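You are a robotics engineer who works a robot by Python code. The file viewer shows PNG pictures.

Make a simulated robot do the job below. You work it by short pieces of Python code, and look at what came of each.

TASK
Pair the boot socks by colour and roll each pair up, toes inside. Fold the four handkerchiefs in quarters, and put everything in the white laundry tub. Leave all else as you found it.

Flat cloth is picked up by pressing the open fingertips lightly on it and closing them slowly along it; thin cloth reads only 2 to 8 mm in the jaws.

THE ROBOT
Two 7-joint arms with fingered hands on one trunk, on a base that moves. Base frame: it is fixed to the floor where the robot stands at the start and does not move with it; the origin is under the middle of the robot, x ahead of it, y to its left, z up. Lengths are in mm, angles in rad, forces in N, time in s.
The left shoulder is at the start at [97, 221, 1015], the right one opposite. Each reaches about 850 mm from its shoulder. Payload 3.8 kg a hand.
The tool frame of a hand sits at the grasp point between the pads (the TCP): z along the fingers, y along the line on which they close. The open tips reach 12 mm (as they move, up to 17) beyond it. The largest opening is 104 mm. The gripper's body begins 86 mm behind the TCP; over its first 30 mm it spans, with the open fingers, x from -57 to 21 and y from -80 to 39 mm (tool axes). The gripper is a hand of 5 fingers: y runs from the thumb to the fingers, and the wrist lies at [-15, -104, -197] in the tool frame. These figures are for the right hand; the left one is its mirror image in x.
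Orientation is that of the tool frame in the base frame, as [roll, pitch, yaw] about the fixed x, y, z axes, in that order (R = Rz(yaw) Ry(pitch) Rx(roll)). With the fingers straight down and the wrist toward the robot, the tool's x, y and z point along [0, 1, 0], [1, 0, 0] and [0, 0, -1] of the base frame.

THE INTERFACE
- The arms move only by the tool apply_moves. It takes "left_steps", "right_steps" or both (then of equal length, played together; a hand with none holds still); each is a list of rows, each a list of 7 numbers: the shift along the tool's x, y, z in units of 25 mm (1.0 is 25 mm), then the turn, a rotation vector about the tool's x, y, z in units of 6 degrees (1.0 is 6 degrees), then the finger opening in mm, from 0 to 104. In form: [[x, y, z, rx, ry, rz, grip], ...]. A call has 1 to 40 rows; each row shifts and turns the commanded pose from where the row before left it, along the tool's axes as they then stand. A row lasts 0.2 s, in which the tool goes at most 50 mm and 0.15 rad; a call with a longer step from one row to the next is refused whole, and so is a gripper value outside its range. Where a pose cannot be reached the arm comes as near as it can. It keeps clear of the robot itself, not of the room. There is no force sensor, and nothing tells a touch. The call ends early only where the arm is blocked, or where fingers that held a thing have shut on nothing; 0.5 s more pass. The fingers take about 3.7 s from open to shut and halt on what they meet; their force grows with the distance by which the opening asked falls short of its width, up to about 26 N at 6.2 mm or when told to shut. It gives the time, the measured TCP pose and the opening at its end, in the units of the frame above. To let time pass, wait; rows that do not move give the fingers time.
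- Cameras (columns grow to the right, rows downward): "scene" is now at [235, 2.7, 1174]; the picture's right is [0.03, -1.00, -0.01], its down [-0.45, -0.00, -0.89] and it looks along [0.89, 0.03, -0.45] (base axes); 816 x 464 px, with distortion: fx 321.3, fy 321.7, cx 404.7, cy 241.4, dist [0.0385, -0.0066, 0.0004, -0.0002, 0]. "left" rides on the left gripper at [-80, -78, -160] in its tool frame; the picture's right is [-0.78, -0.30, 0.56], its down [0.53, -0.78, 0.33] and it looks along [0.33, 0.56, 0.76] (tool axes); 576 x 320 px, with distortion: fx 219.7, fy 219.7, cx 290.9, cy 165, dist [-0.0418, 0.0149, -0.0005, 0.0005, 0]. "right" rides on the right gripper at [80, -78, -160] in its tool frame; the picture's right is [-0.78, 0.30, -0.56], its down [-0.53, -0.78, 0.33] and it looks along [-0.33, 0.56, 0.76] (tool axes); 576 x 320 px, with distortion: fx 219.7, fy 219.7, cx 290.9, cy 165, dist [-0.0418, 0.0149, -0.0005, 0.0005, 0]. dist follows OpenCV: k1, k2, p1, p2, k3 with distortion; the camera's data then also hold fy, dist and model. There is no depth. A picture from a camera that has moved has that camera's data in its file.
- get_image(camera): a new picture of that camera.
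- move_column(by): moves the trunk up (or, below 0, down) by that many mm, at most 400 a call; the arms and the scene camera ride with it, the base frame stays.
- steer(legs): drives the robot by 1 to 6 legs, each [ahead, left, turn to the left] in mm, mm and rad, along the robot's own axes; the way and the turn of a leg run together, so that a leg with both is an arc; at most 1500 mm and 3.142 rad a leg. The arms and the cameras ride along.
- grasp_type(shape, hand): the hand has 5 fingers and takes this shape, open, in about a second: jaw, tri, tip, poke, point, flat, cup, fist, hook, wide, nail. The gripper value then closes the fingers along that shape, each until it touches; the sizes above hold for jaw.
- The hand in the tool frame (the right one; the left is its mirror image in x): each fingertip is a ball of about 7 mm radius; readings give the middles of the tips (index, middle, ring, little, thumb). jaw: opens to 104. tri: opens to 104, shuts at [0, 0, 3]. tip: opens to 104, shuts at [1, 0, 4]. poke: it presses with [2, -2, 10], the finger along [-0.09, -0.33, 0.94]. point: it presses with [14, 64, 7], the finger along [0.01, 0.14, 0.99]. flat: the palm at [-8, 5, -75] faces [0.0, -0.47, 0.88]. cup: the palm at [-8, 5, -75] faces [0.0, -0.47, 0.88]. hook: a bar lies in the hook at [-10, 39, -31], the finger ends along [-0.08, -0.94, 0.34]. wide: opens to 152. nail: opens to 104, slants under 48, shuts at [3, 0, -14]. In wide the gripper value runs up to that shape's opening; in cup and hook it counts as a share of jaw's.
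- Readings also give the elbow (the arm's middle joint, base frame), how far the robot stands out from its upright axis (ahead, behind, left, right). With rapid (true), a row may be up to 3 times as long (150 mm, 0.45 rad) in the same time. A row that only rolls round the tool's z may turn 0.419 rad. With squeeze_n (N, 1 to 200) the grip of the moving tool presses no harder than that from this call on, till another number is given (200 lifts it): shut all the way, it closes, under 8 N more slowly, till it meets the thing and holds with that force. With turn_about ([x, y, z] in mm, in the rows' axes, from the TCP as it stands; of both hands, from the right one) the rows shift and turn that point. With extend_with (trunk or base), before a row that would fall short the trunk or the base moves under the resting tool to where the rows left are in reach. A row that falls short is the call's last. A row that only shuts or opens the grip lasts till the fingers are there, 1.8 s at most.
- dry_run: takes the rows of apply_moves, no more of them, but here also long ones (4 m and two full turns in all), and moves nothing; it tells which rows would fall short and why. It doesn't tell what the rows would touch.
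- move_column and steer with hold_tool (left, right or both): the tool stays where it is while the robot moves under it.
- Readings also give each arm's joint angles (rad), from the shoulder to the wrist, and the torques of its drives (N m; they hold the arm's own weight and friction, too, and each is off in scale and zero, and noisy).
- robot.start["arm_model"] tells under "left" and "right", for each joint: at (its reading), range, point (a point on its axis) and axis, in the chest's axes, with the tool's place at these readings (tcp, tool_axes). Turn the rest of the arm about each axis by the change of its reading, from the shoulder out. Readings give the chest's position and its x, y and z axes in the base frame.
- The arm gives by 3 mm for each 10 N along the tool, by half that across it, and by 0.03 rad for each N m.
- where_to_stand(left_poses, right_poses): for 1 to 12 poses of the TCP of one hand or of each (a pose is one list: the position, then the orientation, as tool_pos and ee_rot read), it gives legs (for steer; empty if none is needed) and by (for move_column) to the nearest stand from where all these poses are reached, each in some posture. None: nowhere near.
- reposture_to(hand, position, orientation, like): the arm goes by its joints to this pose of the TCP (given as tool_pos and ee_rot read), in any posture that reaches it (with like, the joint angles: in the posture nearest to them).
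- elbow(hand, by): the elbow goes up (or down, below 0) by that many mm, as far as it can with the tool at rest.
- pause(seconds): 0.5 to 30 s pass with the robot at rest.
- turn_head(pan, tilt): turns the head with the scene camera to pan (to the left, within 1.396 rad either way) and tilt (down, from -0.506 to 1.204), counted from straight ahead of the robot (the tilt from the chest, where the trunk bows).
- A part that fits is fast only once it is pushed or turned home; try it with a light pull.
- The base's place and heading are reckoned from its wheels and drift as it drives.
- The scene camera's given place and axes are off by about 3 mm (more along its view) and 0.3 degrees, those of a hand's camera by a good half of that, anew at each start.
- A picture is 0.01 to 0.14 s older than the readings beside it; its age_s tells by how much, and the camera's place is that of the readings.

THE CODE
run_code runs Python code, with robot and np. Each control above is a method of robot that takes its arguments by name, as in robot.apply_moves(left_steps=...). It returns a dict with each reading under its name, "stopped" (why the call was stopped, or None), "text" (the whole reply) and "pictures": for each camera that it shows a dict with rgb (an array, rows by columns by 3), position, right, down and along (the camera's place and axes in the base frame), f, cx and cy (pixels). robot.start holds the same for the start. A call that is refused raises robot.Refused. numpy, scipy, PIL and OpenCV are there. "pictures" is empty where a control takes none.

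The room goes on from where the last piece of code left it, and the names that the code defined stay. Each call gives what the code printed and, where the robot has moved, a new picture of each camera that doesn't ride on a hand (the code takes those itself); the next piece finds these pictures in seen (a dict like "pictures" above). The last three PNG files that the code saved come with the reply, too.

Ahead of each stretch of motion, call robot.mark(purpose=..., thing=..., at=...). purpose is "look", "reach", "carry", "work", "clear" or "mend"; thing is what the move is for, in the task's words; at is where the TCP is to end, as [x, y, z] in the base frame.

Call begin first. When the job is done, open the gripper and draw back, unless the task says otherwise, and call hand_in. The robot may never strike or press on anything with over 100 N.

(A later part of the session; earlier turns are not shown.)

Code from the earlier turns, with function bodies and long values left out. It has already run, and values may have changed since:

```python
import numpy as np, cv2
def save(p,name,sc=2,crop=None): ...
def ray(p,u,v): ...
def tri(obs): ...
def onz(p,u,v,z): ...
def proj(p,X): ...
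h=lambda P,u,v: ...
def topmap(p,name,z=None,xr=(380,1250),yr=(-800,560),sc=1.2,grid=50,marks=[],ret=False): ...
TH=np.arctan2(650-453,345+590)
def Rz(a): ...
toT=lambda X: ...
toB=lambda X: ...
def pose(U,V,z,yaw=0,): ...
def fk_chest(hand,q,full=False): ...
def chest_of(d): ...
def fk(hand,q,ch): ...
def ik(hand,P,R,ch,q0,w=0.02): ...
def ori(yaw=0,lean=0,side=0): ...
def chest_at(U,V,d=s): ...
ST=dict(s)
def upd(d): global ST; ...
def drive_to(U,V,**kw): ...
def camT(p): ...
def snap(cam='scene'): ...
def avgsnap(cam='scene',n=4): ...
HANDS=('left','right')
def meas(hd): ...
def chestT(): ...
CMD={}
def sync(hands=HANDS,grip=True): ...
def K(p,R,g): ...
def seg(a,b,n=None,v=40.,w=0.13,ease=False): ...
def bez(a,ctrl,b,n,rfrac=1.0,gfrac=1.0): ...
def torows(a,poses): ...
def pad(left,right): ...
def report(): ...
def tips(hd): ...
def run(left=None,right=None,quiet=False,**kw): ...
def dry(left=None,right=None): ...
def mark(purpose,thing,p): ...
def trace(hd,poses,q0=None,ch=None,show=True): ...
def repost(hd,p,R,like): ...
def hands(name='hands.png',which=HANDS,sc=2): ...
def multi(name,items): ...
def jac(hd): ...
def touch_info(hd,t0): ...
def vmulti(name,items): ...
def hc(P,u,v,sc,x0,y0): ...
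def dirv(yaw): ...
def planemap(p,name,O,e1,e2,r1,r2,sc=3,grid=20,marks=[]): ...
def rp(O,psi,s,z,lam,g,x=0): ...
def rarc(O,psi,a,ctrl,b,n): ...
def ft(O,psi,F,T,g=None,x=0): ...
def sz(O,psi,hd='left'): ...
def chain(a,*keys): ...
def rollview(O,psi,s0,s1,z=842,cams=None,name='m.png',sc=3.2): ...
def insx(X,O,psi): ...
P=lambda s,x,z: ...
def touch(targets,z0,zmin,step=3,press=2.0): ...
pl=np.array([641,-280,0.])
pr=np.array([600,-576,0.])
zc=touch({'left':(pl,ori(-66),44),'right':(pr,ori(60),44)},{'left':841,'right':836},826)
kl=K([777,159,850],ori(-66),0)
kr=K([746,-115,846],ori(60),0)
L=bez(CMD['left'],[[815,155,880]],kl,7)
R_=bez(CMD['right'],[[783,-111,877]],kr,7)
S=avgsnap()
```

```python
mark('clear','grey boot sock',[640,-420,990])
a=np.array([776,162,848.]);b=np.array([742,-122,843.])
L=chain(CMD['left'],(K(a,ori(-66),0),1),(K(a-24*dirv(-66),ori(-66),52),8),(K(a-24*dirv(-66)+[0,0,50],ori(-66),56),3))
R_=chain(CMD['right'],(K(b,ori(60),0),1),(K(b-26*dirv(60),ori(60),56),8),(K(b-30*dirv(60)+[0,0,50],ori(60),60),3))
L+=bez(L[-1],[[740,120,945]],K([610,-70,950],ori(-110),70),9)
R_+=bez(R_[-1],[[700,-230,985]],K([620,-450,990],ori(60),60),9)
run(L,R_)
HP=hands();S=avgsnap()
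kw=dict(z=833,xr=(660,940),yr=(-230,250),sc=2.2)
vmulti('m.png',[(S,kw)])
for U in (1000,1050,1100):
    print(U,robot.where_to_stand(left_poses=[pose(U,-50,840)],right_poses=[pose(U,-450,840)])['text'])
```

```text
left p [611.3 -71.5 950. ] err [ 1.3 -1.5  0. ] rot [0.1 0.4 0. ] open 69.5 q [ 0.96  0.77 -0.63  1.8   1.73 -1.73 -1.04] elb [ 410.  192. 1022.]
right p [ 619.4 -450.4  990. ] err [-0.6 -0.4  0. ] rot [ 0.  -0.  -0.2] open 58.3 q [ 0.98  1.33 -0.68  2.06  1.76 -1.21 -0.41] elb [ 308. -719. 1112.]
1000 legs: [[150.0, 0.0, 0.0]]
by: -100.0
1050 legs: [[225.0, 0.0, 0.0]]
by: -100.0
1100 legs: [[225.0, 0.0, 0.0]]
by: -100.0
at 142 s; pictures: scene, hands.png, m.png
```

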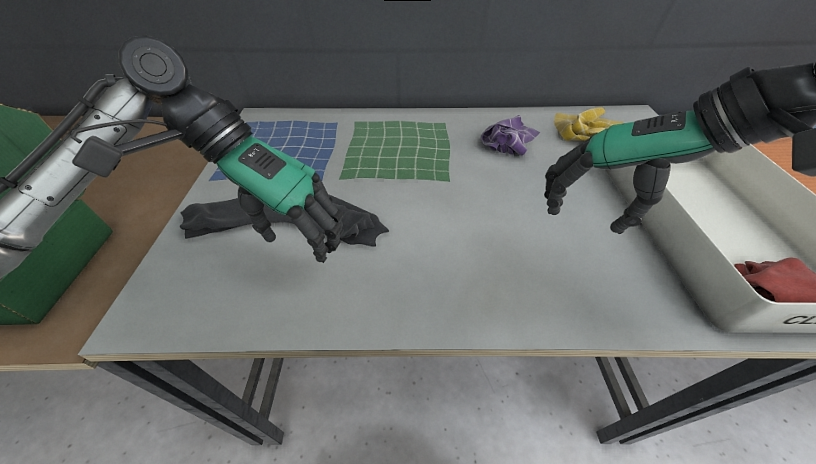

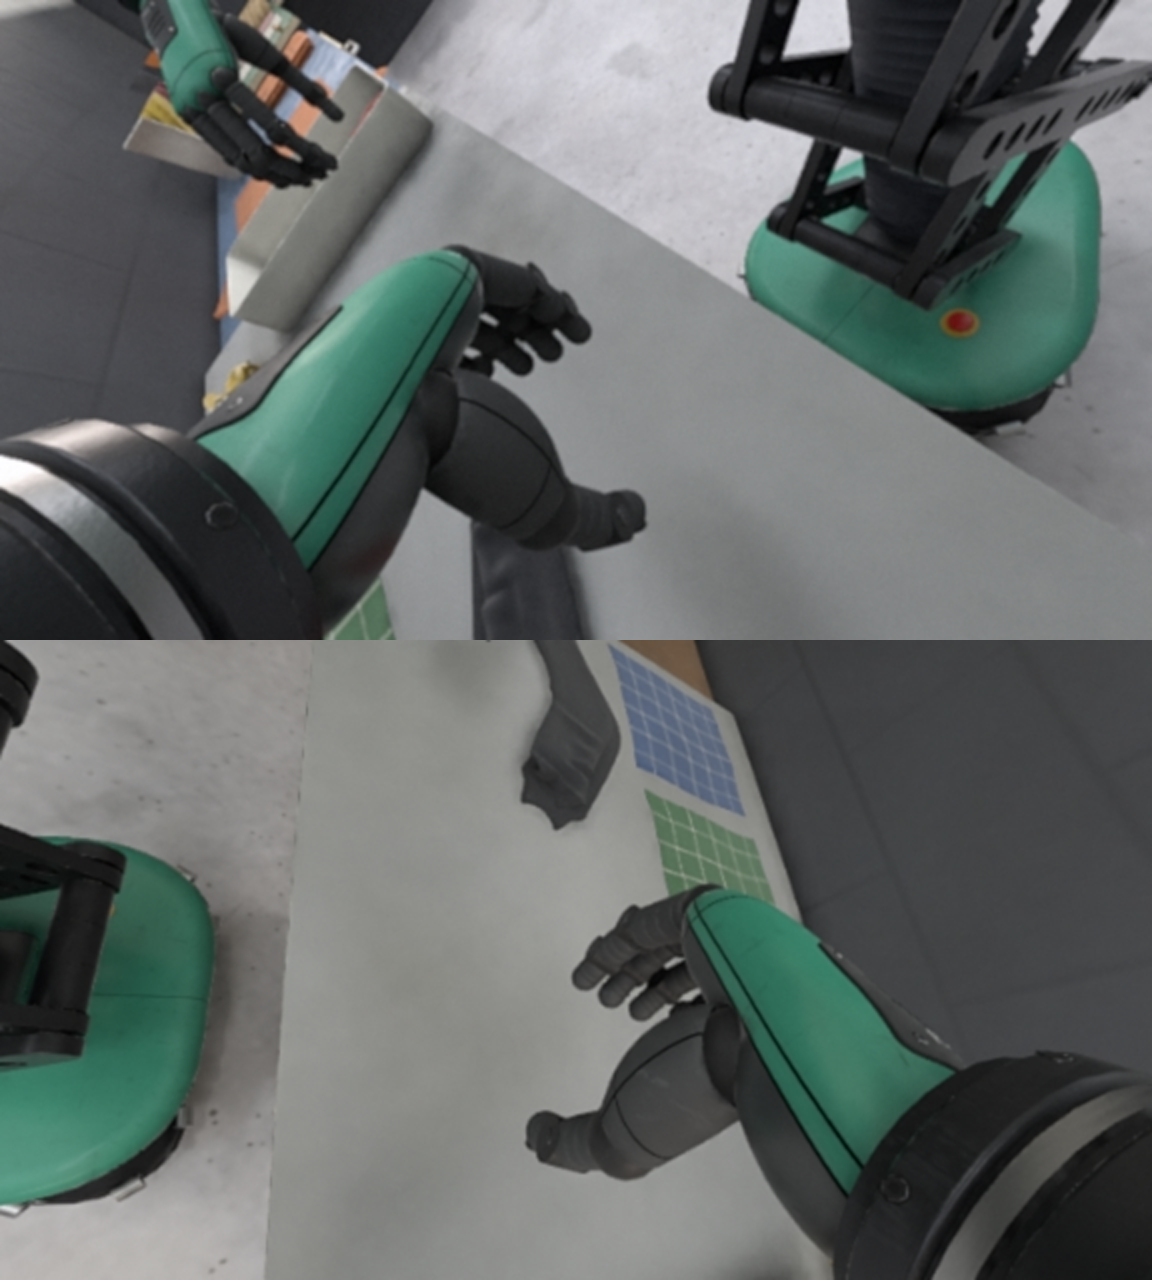

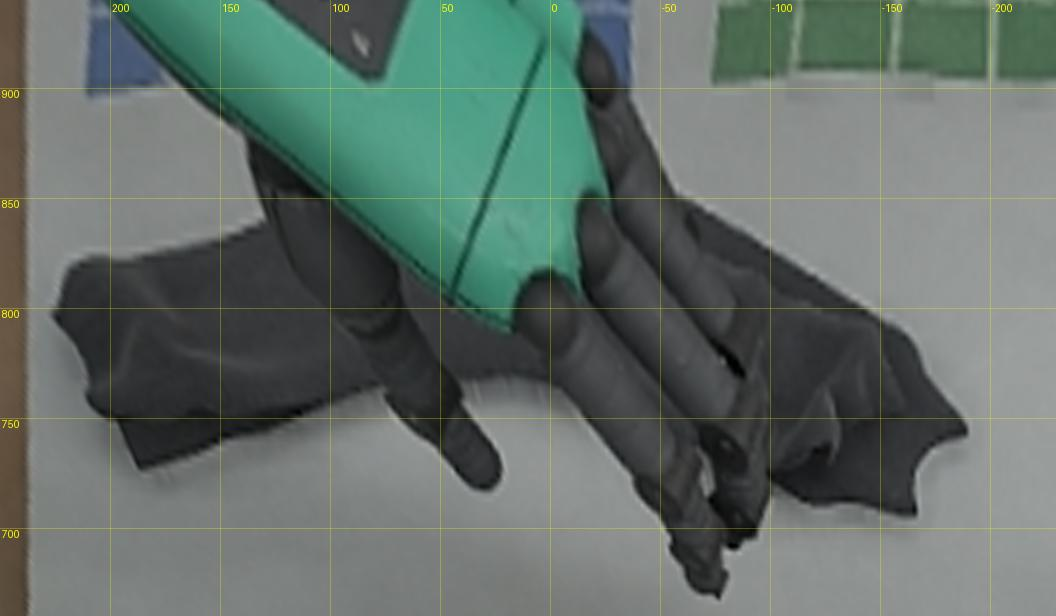

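```python
print('bar right end',tri([h(HP['left'],718,88),h(HP['right'],70,1045-640)]))
print('bar left end',tri([h(HP['left'],945,160),h(HP['right'],112,860-640)]))
print(ST['robot x, y, heading'],toT([*ST['robot x, y, heading'][:2],0]),ST['stands out'],ST['trunk travel left (down, up)'])
```

```text
bar right end (array([ 349.01550006, -373.17848004,  718.96385311]), [45.3, 45.3])
bar left end (array([ 310.2999588 , -157.10207446,  623.67654819]), [59.0, 59.0])
[222.5, -176.3, 0.2] [ 181.37236911 -218.3849897     0.        ] [540.0, 340.0, 490.0, 570.0] [-231.0, 226.0]
at 142 s; pictures: none, as the robot has not moved
```

```python
def resync():
    for hd in HANDS:
        p,R=meas(hd);CMD[hd]=(p,R,CMD[hd][2])
def step(dU,dV,**kw):
    before={hd:meas(hd) for hd in HANDS};old=dict(CMD)
    hd_=ST['robot x, y, heading'][2];A=np.array(ST['chest axes']);hd_=np.arctan2(-A[1][0],A[1][1])
    d=Rz(TH-hd_)@np.array([dU,dV,0.])
    r=upd(robot.steer(legs=[[float(d[0]),float(d[1]),0.]],**kw))
    for hd in HANDS:
        p,R=meas(hd);dR=R@before[hd][1].T
        CMD[hd]=(p+(old[hd][0]-before[hd][0]),dR@old[hd][1],old[hd][2])
    print('stand',toT([*ST['robot x, y, heading'][:2],0]).round(1));return r
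mark('reach','grey pair of boot socks',[740,-60,950])
step(130,12)
upd(robot.turn_head(pan=0,tilt=0.80))
report()
HP=hands();S=avgsnap()
kw=dict(z=833,xr=(660,960),yr=(-230,250),sc=2.2)
vmulti('m.png',[(S,kw),(HP['left'],kw)])
```

```text
stand [ 312.3 -207.2    0. ]
left p [741.8 -59.6 949.9] err [ 0.3 -1.7  0.5] rot [ 0.   0.3 -0. ] open 69.5 q [ 0.96  0.77 -0.63  1.8   1.73 -1.73 -1.04] elb [ 541.  205. 1022.]
right p [ 749.3 -439.2  990. ] err [-1.6 -0.8  0.6] rot [ 0.1 -0.  -0.2] open 58.3 q [ 0.98  1.33 -0.68  2.06  1.76 -1.21 -0.41] elb [ 438. -707. 1112.]
at 145 s; pictures: scene, hands.png, m.png
```

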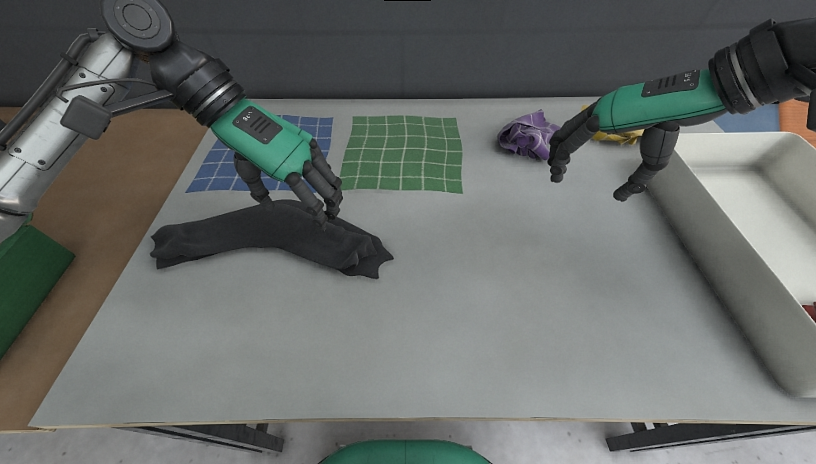

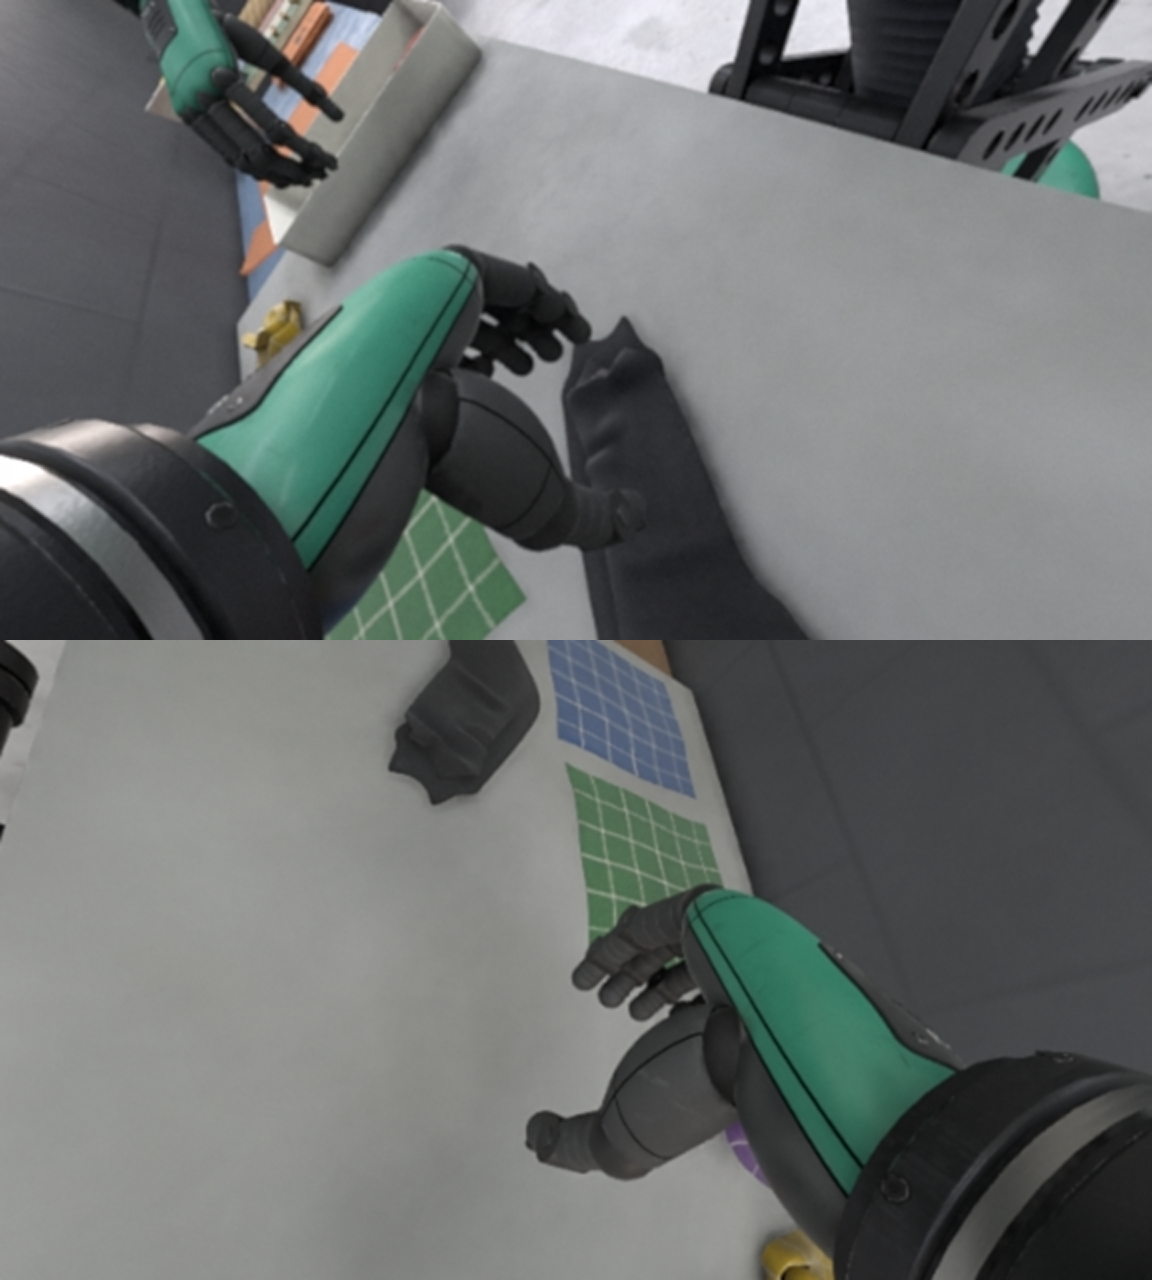

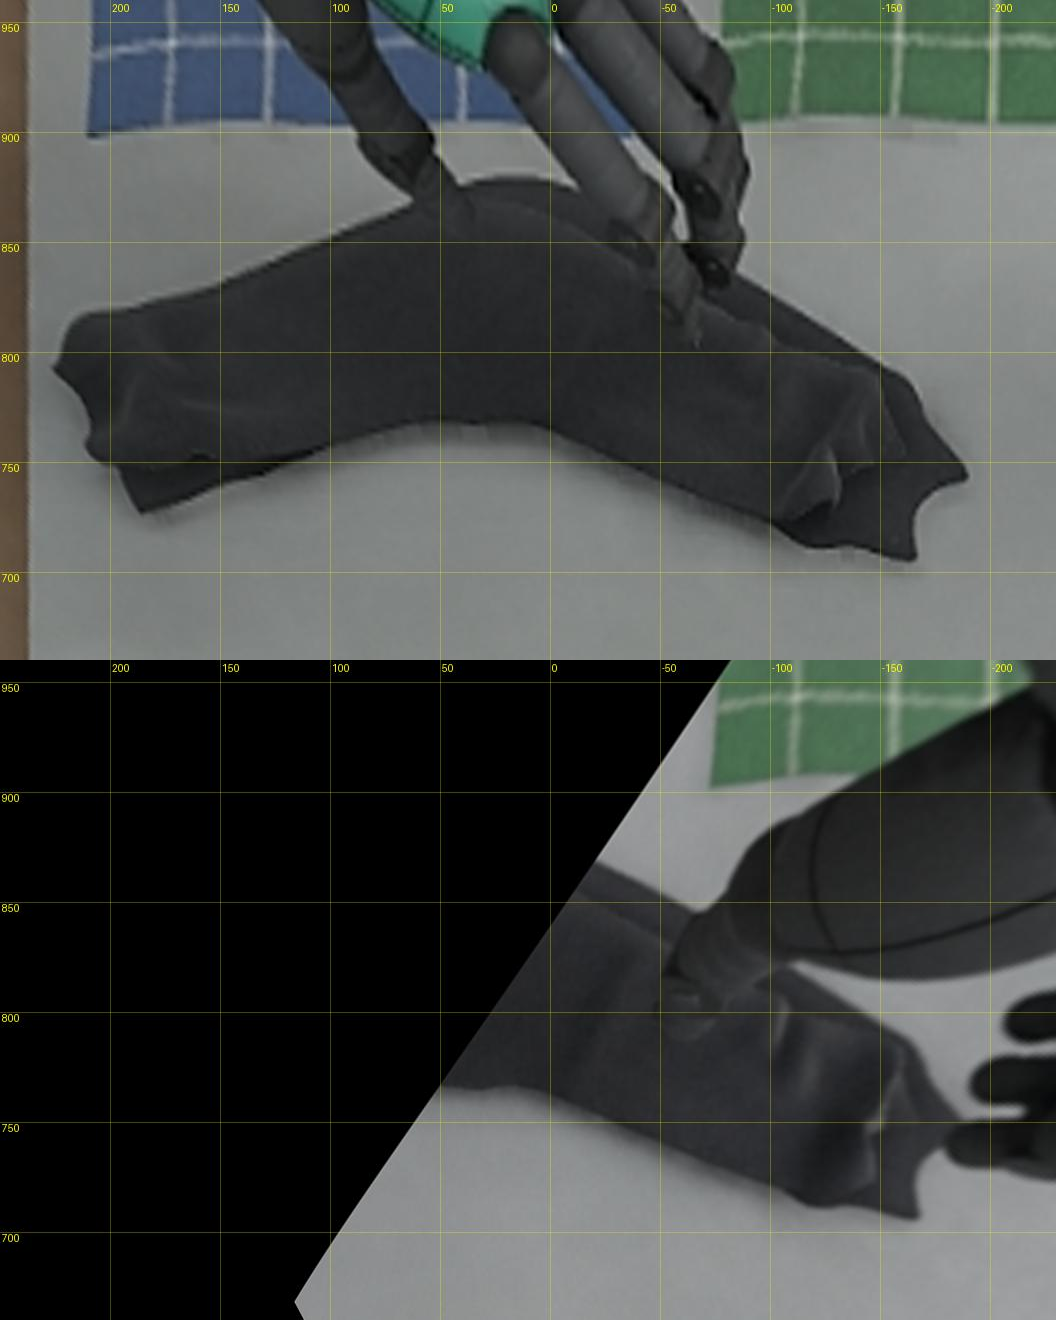

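```python
O=(728,-164);psi=62
mark('reach','grey pair of boot socks',rp(O,psi,31,842,0,62)[0])
k1=rp(O,psi,31,848,-3,62,x=-2)
run(bez(CMD['left'],[k1[0]+[0,0,70]],k1,6),None,quiet=True)
zc=touch({'left':(k1[0],k1[1],62)},{'left':842},832,press=1.2);print(zc)
hands('a.png',which=('left',))
z=zc['left']-2
mark('work','grey pair of boot socks',rp(O,psi,50,z,-8,0)[0])
k=rp(O,psi,50,z,-8,14,x=-2);k0=rp(O,psi,50,z,-8,0,x=-2)
run(seg(CMD['left'],k,9)+seg(k,k0,2)+[k0],None,squeeze_n=8)
print(ST['left_fingertips'])
HP=hands(which=('left',))
```

```text
left 842 1.1; left 840 2.8; 
{'left': np.float64(843.3)}
left p [ 749.2 -120.8  842.4] err [-0.5 -1.8  1.1] rot [ 0.2  0.3 -0.1] open 17.3 q [ 0.94  0.58 -0.87  1.69  1.44 -1.64 -1.17] elb [559. 155. 990.]
right p [ 749.4 -439.1  989.9] err [-1.5 -0.7  0.5] rot [ 0.  -0.1 -0.2] open 58.3 q [ 0.98  1.33 -0.68  2.06  1.76 -1.21 -0.41] elb [ 438. -706. 1112.]
[[-6.3, 12.0, 3.3], [11.4, 15.2, 3.2], [27.6, 12.3, 0.4], [43.3, 14.1, -12.0], [-0.7, -8.5, 0.8]]
at 151 s; pictures: scene, a.png, hands.png
```

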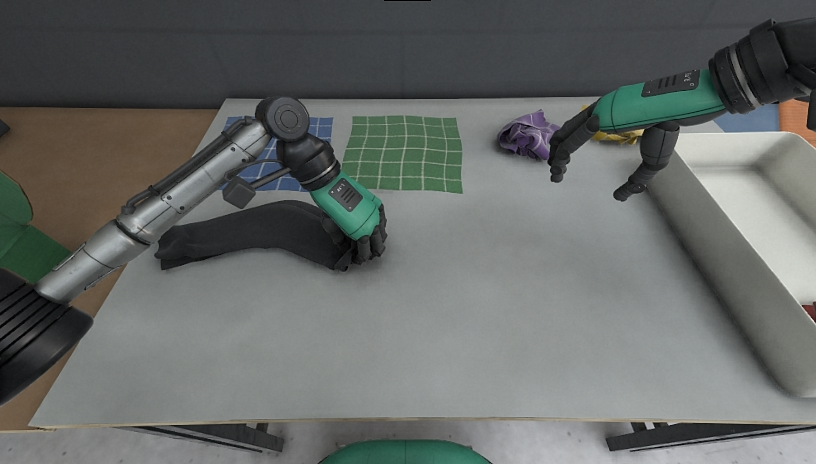

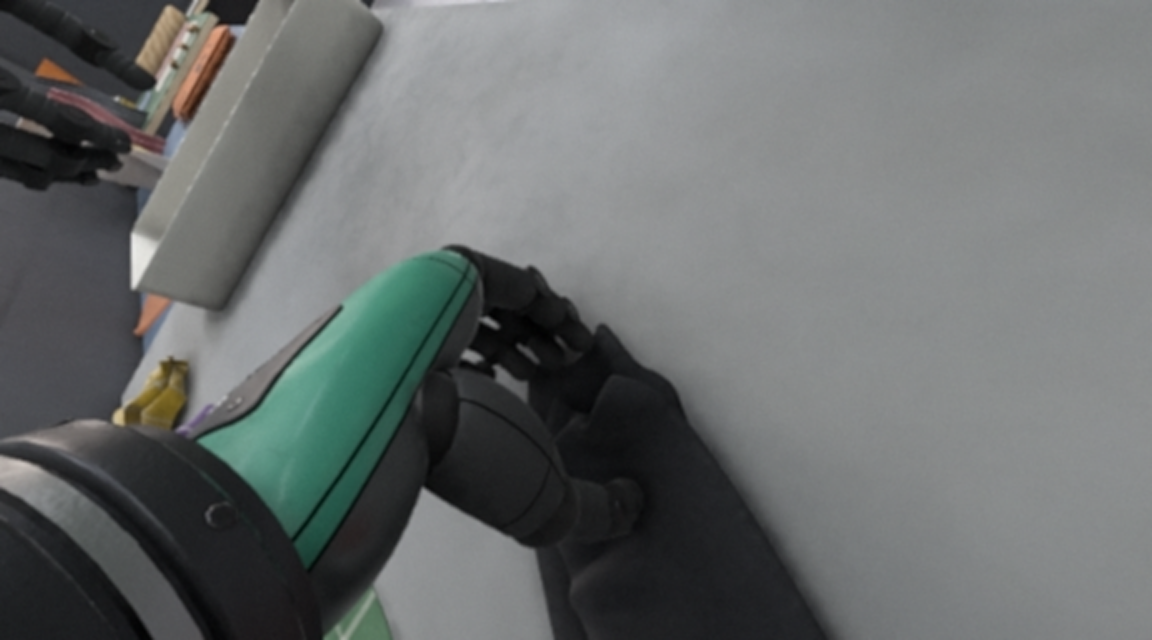

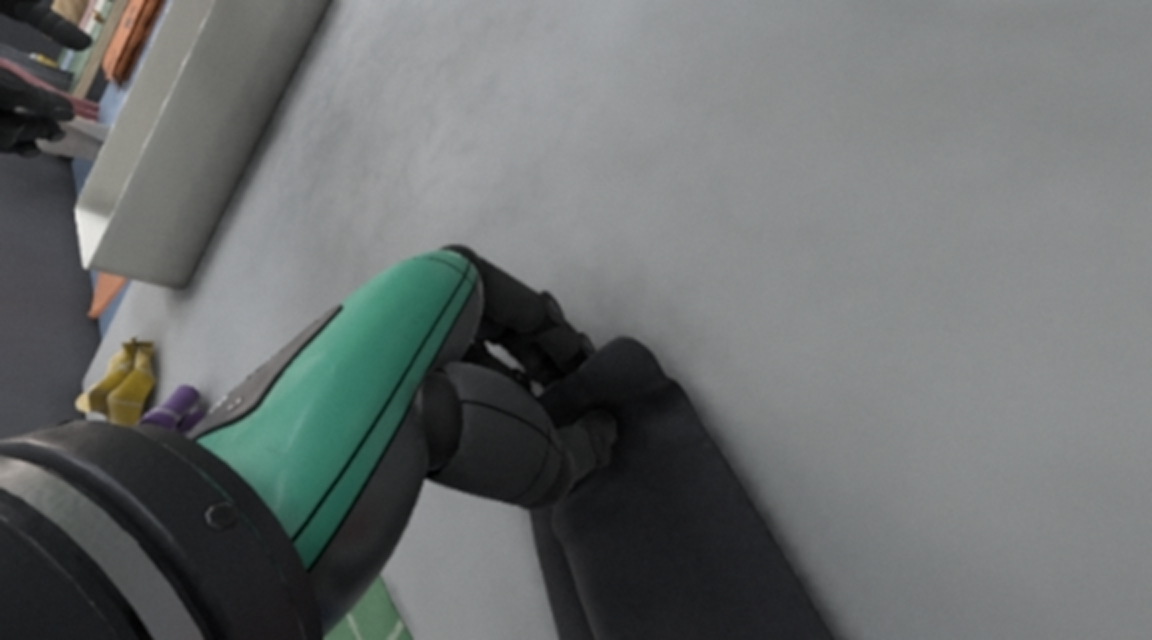

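```python
p1=CMD['left'][0]+np.array([-50,-180,6]);k=K(p1,ori(psi-180+3,-8),0)
mark('work','grey pair of boot socks',p1)
run(seg(CMD['left'],k,8,ease=True),seg(CMD['right'],K([730,-560,1000],ori(75),90),8))
HP=hands();S=avgsnap()
kw=dict(z=833,xr=(600,900),yr=(-380,120),sc=2.2)
vmulti('m.png',[(S,kw),(HP['left'],kw)])
```

```text
left p [ 700.1 -299.6  847.1] err [ 0.4 -0.7 -0.2] rot [-0.1  0.2 -0.1] open 12.6 q [ 0.99  0.18 -1.04  1.62  1.23 -1.54 -0.82] elb [591.  42. 974.]
right p [ 728.5 -559.5 1000. ] err [-1.5  0.5  0. ] rot [ 0.3 -0.1 -0.3] open 90.7 q [ 0.89  1.53 -0.61  1.8   2.13 -1.39 -1.06] elb [ 393. -718. 1149.]
at 154 s; pictures: scene, hands.png, m.png
```

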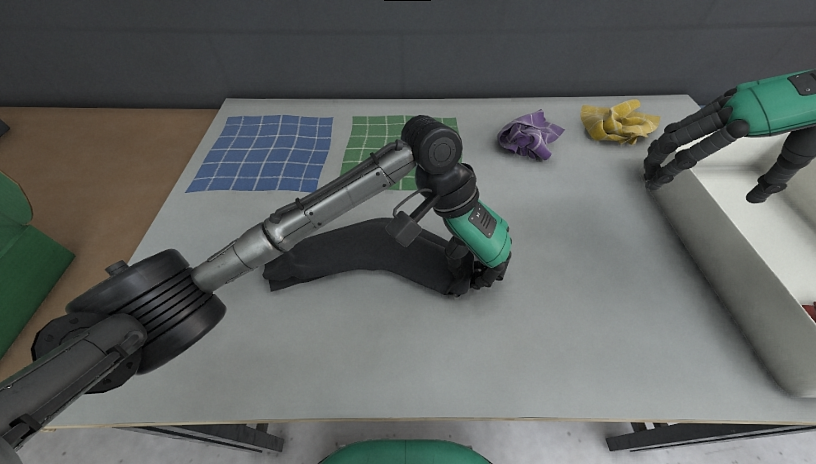

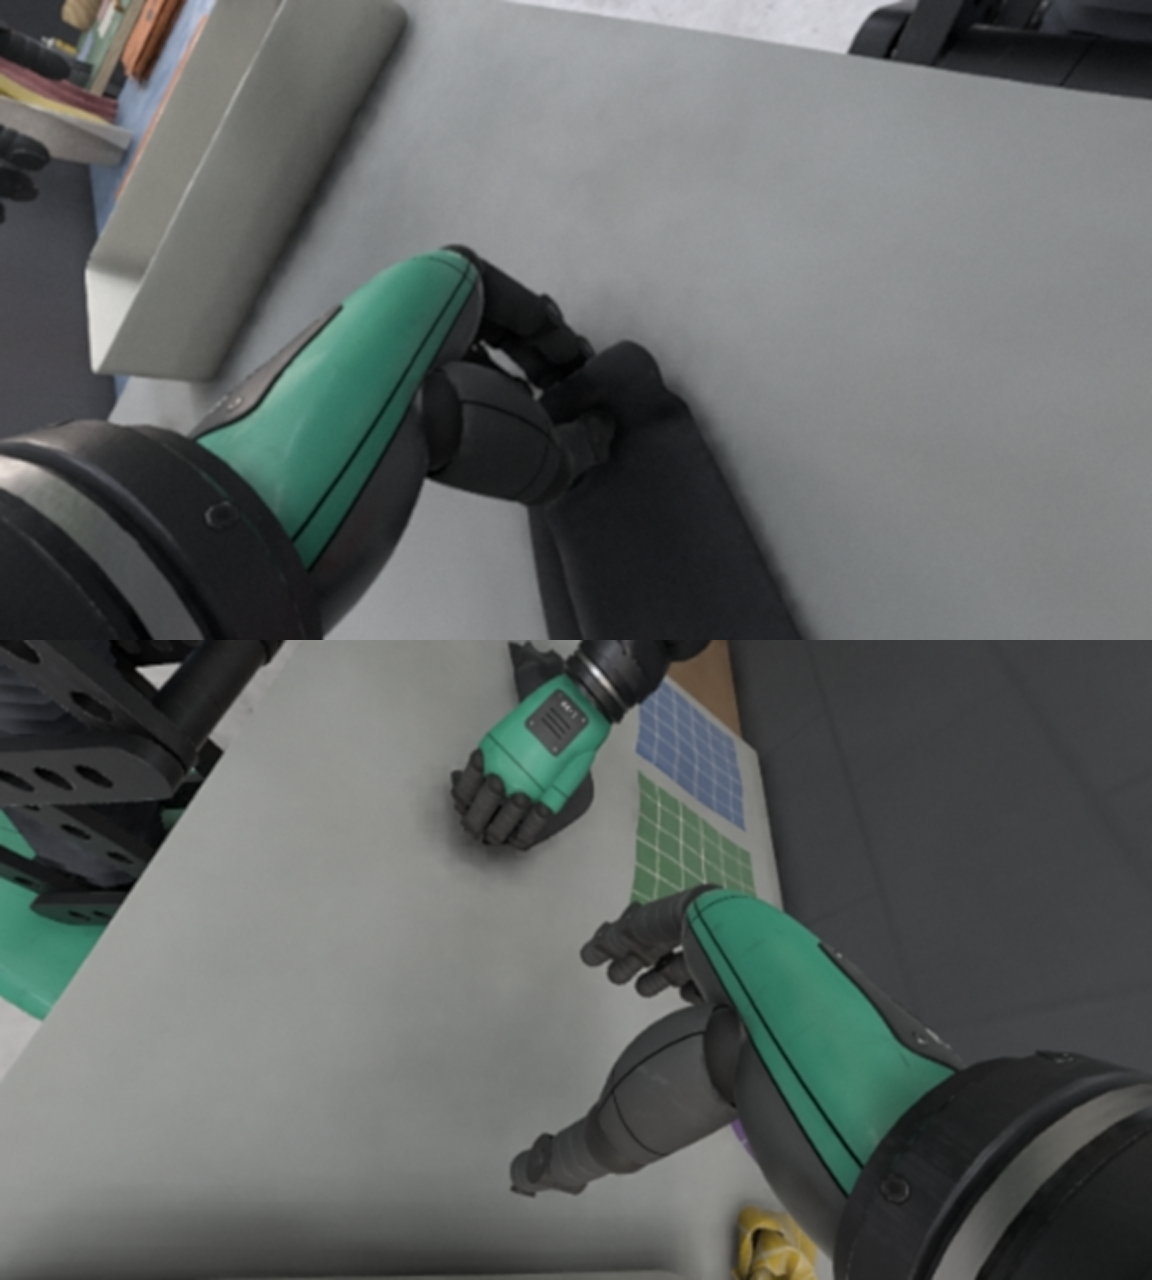

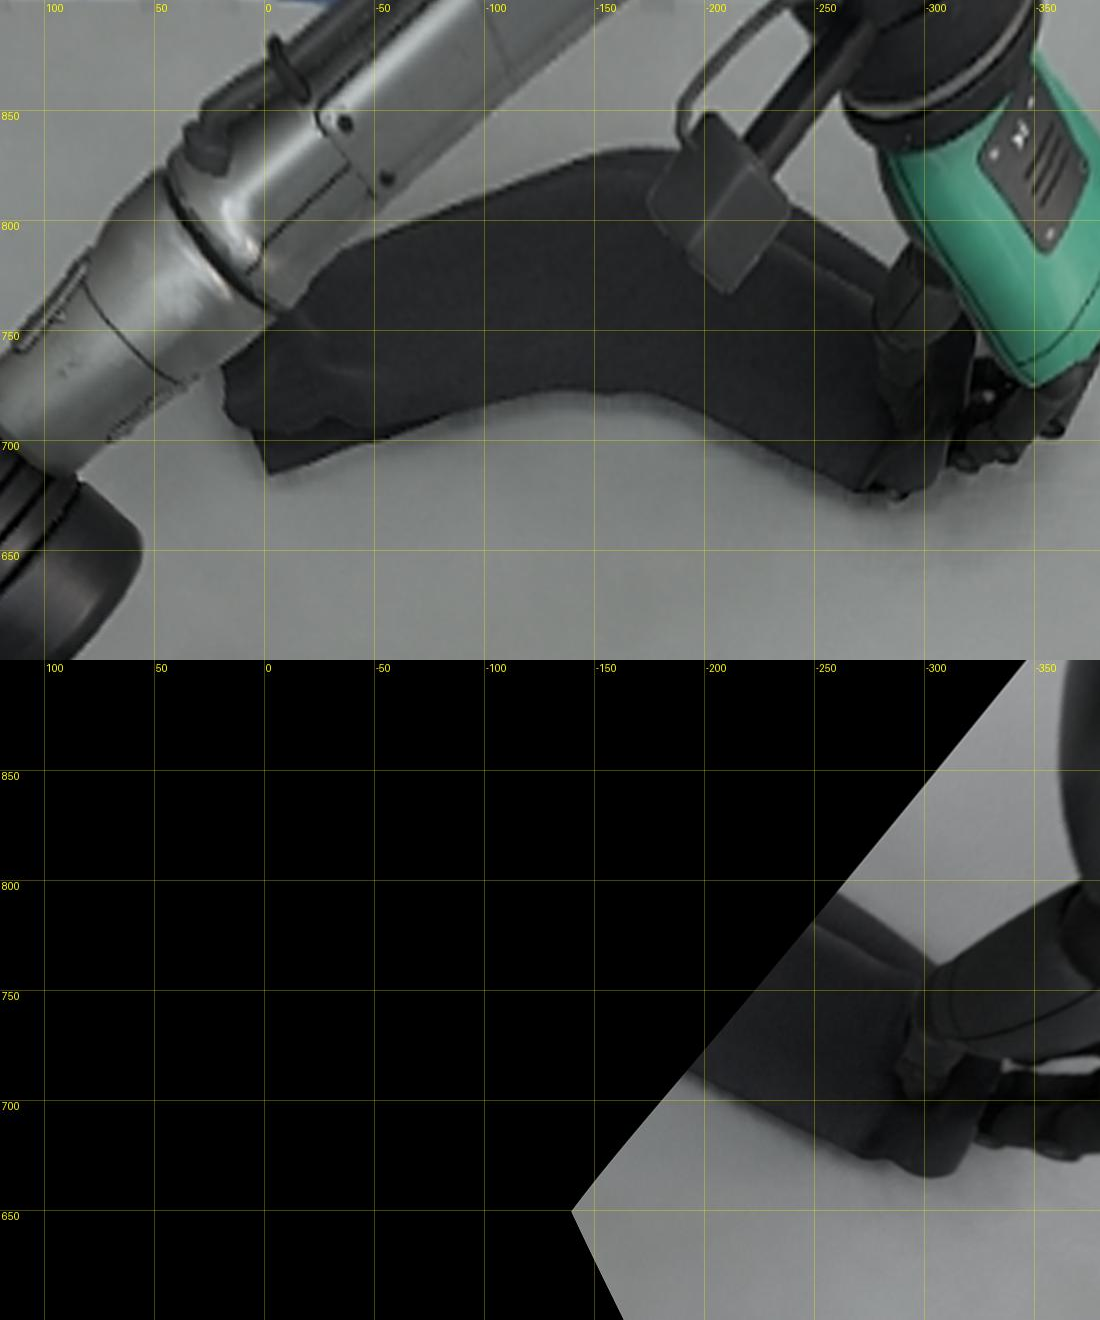

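```python
psi=63;O=tuple((CMD['left'][0]-55*dirv(psi))[:2])
k=rp(O,psi,132,859,45,0,x=1)
mark('work','grey pair of boot socks',k[0])
L=rarc(O,psi,CMD['left'],[(70,876),(118,886)],k,9)
L2=chain(k,(ft(O,psi,(123,857),(138,847),g=0),2),(ft(O,psi,(123,854),(169,848)),6),(ft(O,psi,(113,884),(171,890)),3),(ft(O,psi,(95,885),(157,912)),2))
dry(L+L2)
run(L,None);hands('a.png',which=('left',))
mark('clear','grey pair of boot socks',L2[-1][0])
run(L2,None)
def bright(P,g=0.55):
    q=dict(P);q['rgb']=(255*(P['rgb']/255.)**g).astype(np.uint8);return q
HP={'left':bright(avgsnap('left',6))};S=bright(avgsnap('scene',6));save(S,'s.png',5,(260,170,540,330));rollview(O,psi,60,400)
```

```text
every row is in reach
left fingertips at the last pose, as now bent (base frame): [[757.0, -89.0, 894.0], [773.0, -95.0, 893.0], [790.0, -96.0, 898.0], [803.0, -107.0, 908.0], [767.0, -74.0, 904.0]]
left p [ 735.7 -232.1  858.8] err [ 0.1 -1.3 -0.2] rot [-0.3  0.1  0.3] open 12.6 q [ 0.72  0.27 -0.59  1.23  1.96 -1.61 -1.52] elb [540.  77. 931.]
right p [ 728.6 -559.6  999.8] err [-1.4  0.4 -0.2] rot [ 0.3 -0.1 -0.3] open 90.7 q [ 0.89  1.52 -0.62  1.8   2.13 -1.39 -1.06] elb [ 393. -718. 1149.]
left p [ 732.2 -237.6  901.5] err [ 0.8 -0.7 -0. ] rot [0.4 0.3 0.3] open 52.2 q [ 1.18  0.22 -1.06  1.65  1.23 -1.78 -0.78] elb [ 619.   51. 1019.]
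right p [ 728.5 -560.   999.8] err [-1.5 -0.  -0.2] rot [ 0.3 -0.1 -0.3] open 90.7 q [ 0.89  1.52 -0.62  1.8   2.13 -1.39 -1.06] elb [ 393. -718. 1149.]
at 159 s; pictures: scene, a.png, s.png, m.png
```

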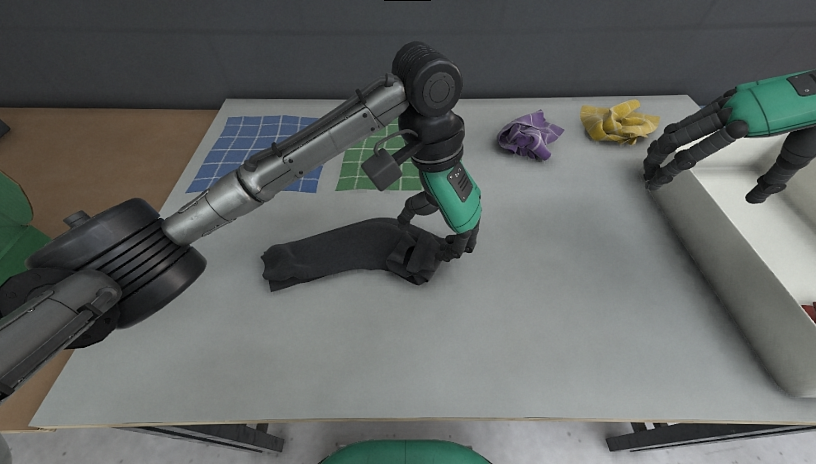

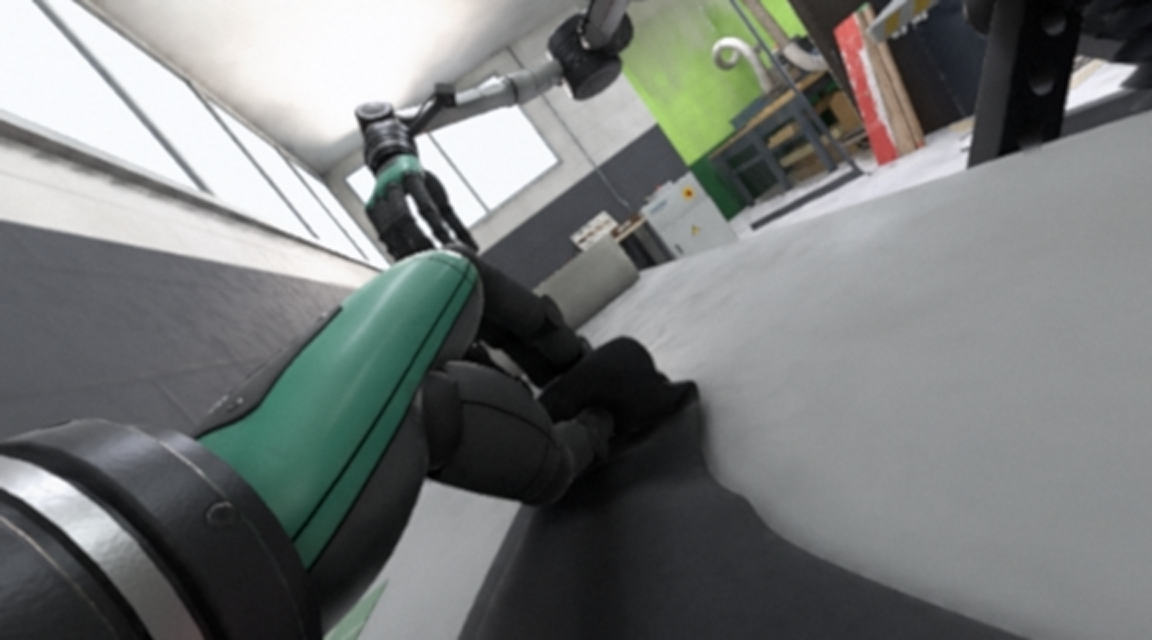

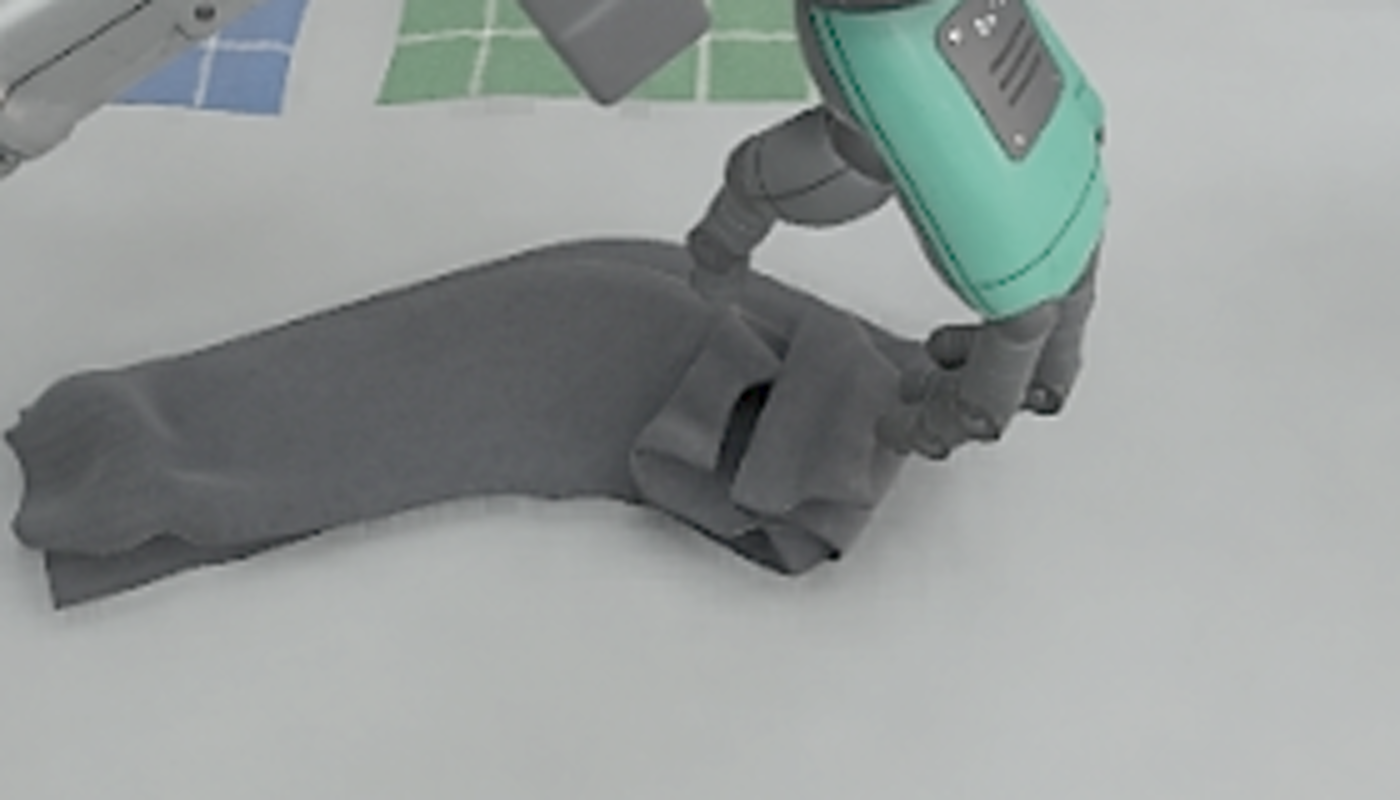

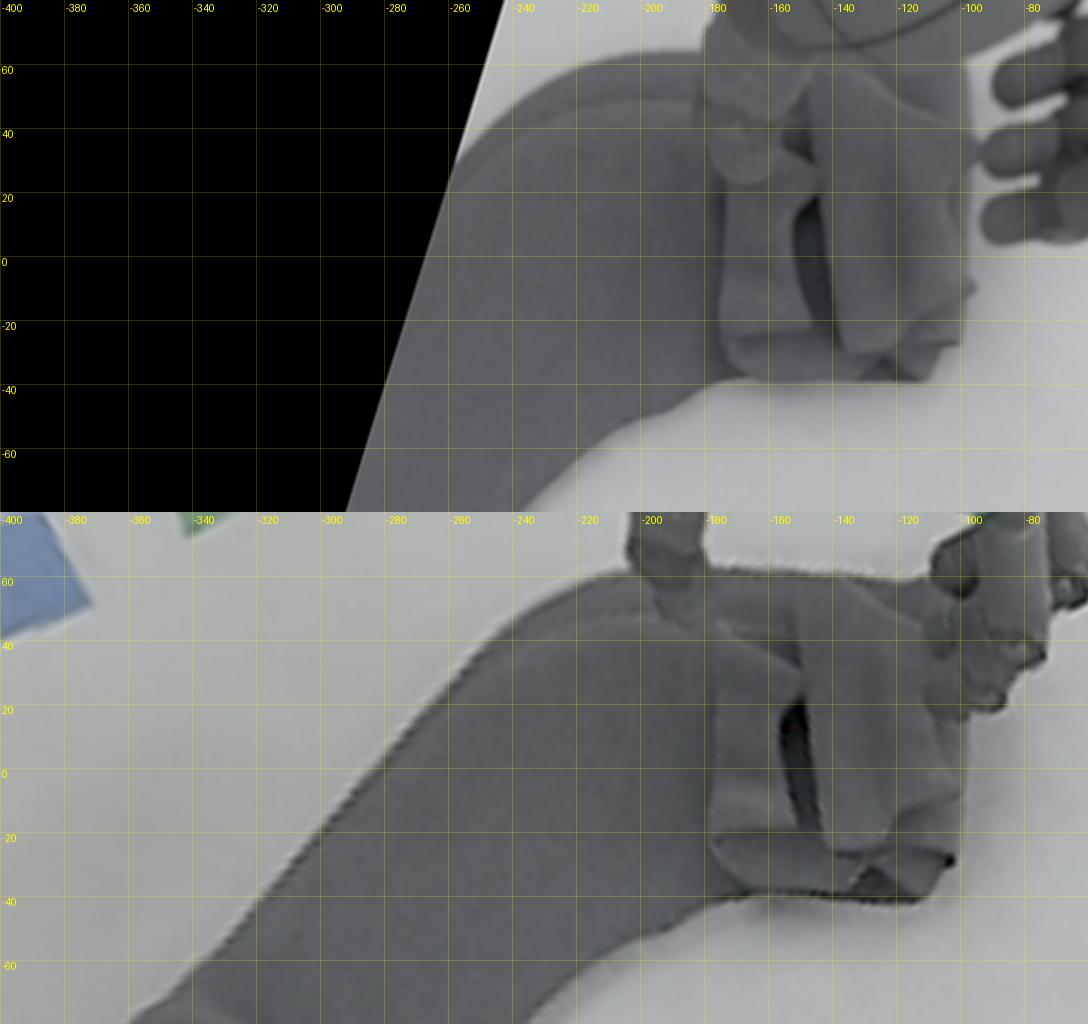

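```python
k=ft(O,psi,(120,838),(142,859),g=0,x=5)
mark('work','grey pair of boot socks',k[0])
L=chain(CMD['left'],(ft(O,psi,(86,850),(166,886),x=5),3),(ft(O,psi,(88,837),(168,868),x=5),2),(ft(O,psi,(115,837.5),(148,861),x=5),8),(k,3))+[k]
dry(L);run(L,None,squeeze_n=8)
print(sz(O,psi))
HP={'left':bright(avgsnap('left',6))};S=bright(avgsnap('scene',6));save(S,'s.png',5,(260,170,540,330));save(HP['left'],'b.png',5,(240,130,480,320))
```

```text
every row is in reach
left fingertips at the last pose, as now bent (base frame): [[759.0, -98.0, 824.0], [776.0, -103.0, 824.0], [791.0, -110.0, 827.0], [803.0, -124.0, 834.0], [778.0, -52.0, 873.0]]
left p [ 737.9 -236.5  852. ] err [ 0.3 -1.   1.1] rot [-0.1  0.1  0.1] open 17.3 q [ 1.31  0.12 -1.4   1.54  1.1  -1.76 -0.68] elb [ 633.   19. 1045.]
right p [ 728.3 -559.6  999.8] err [-1.7  0.4 -0.2] rot [ 0.3 -0.1 -0.3] open 90.7 q [ 0.89  1.52 -0.62  1.8   2.13 -1.39 -1.06] elb [ 393. -718. 1149.]
[[120.9, 841.3], [121.3, 841.8], [135.7, 857.0]]
at 163 s; pictures: scene, s.png, b.png
```

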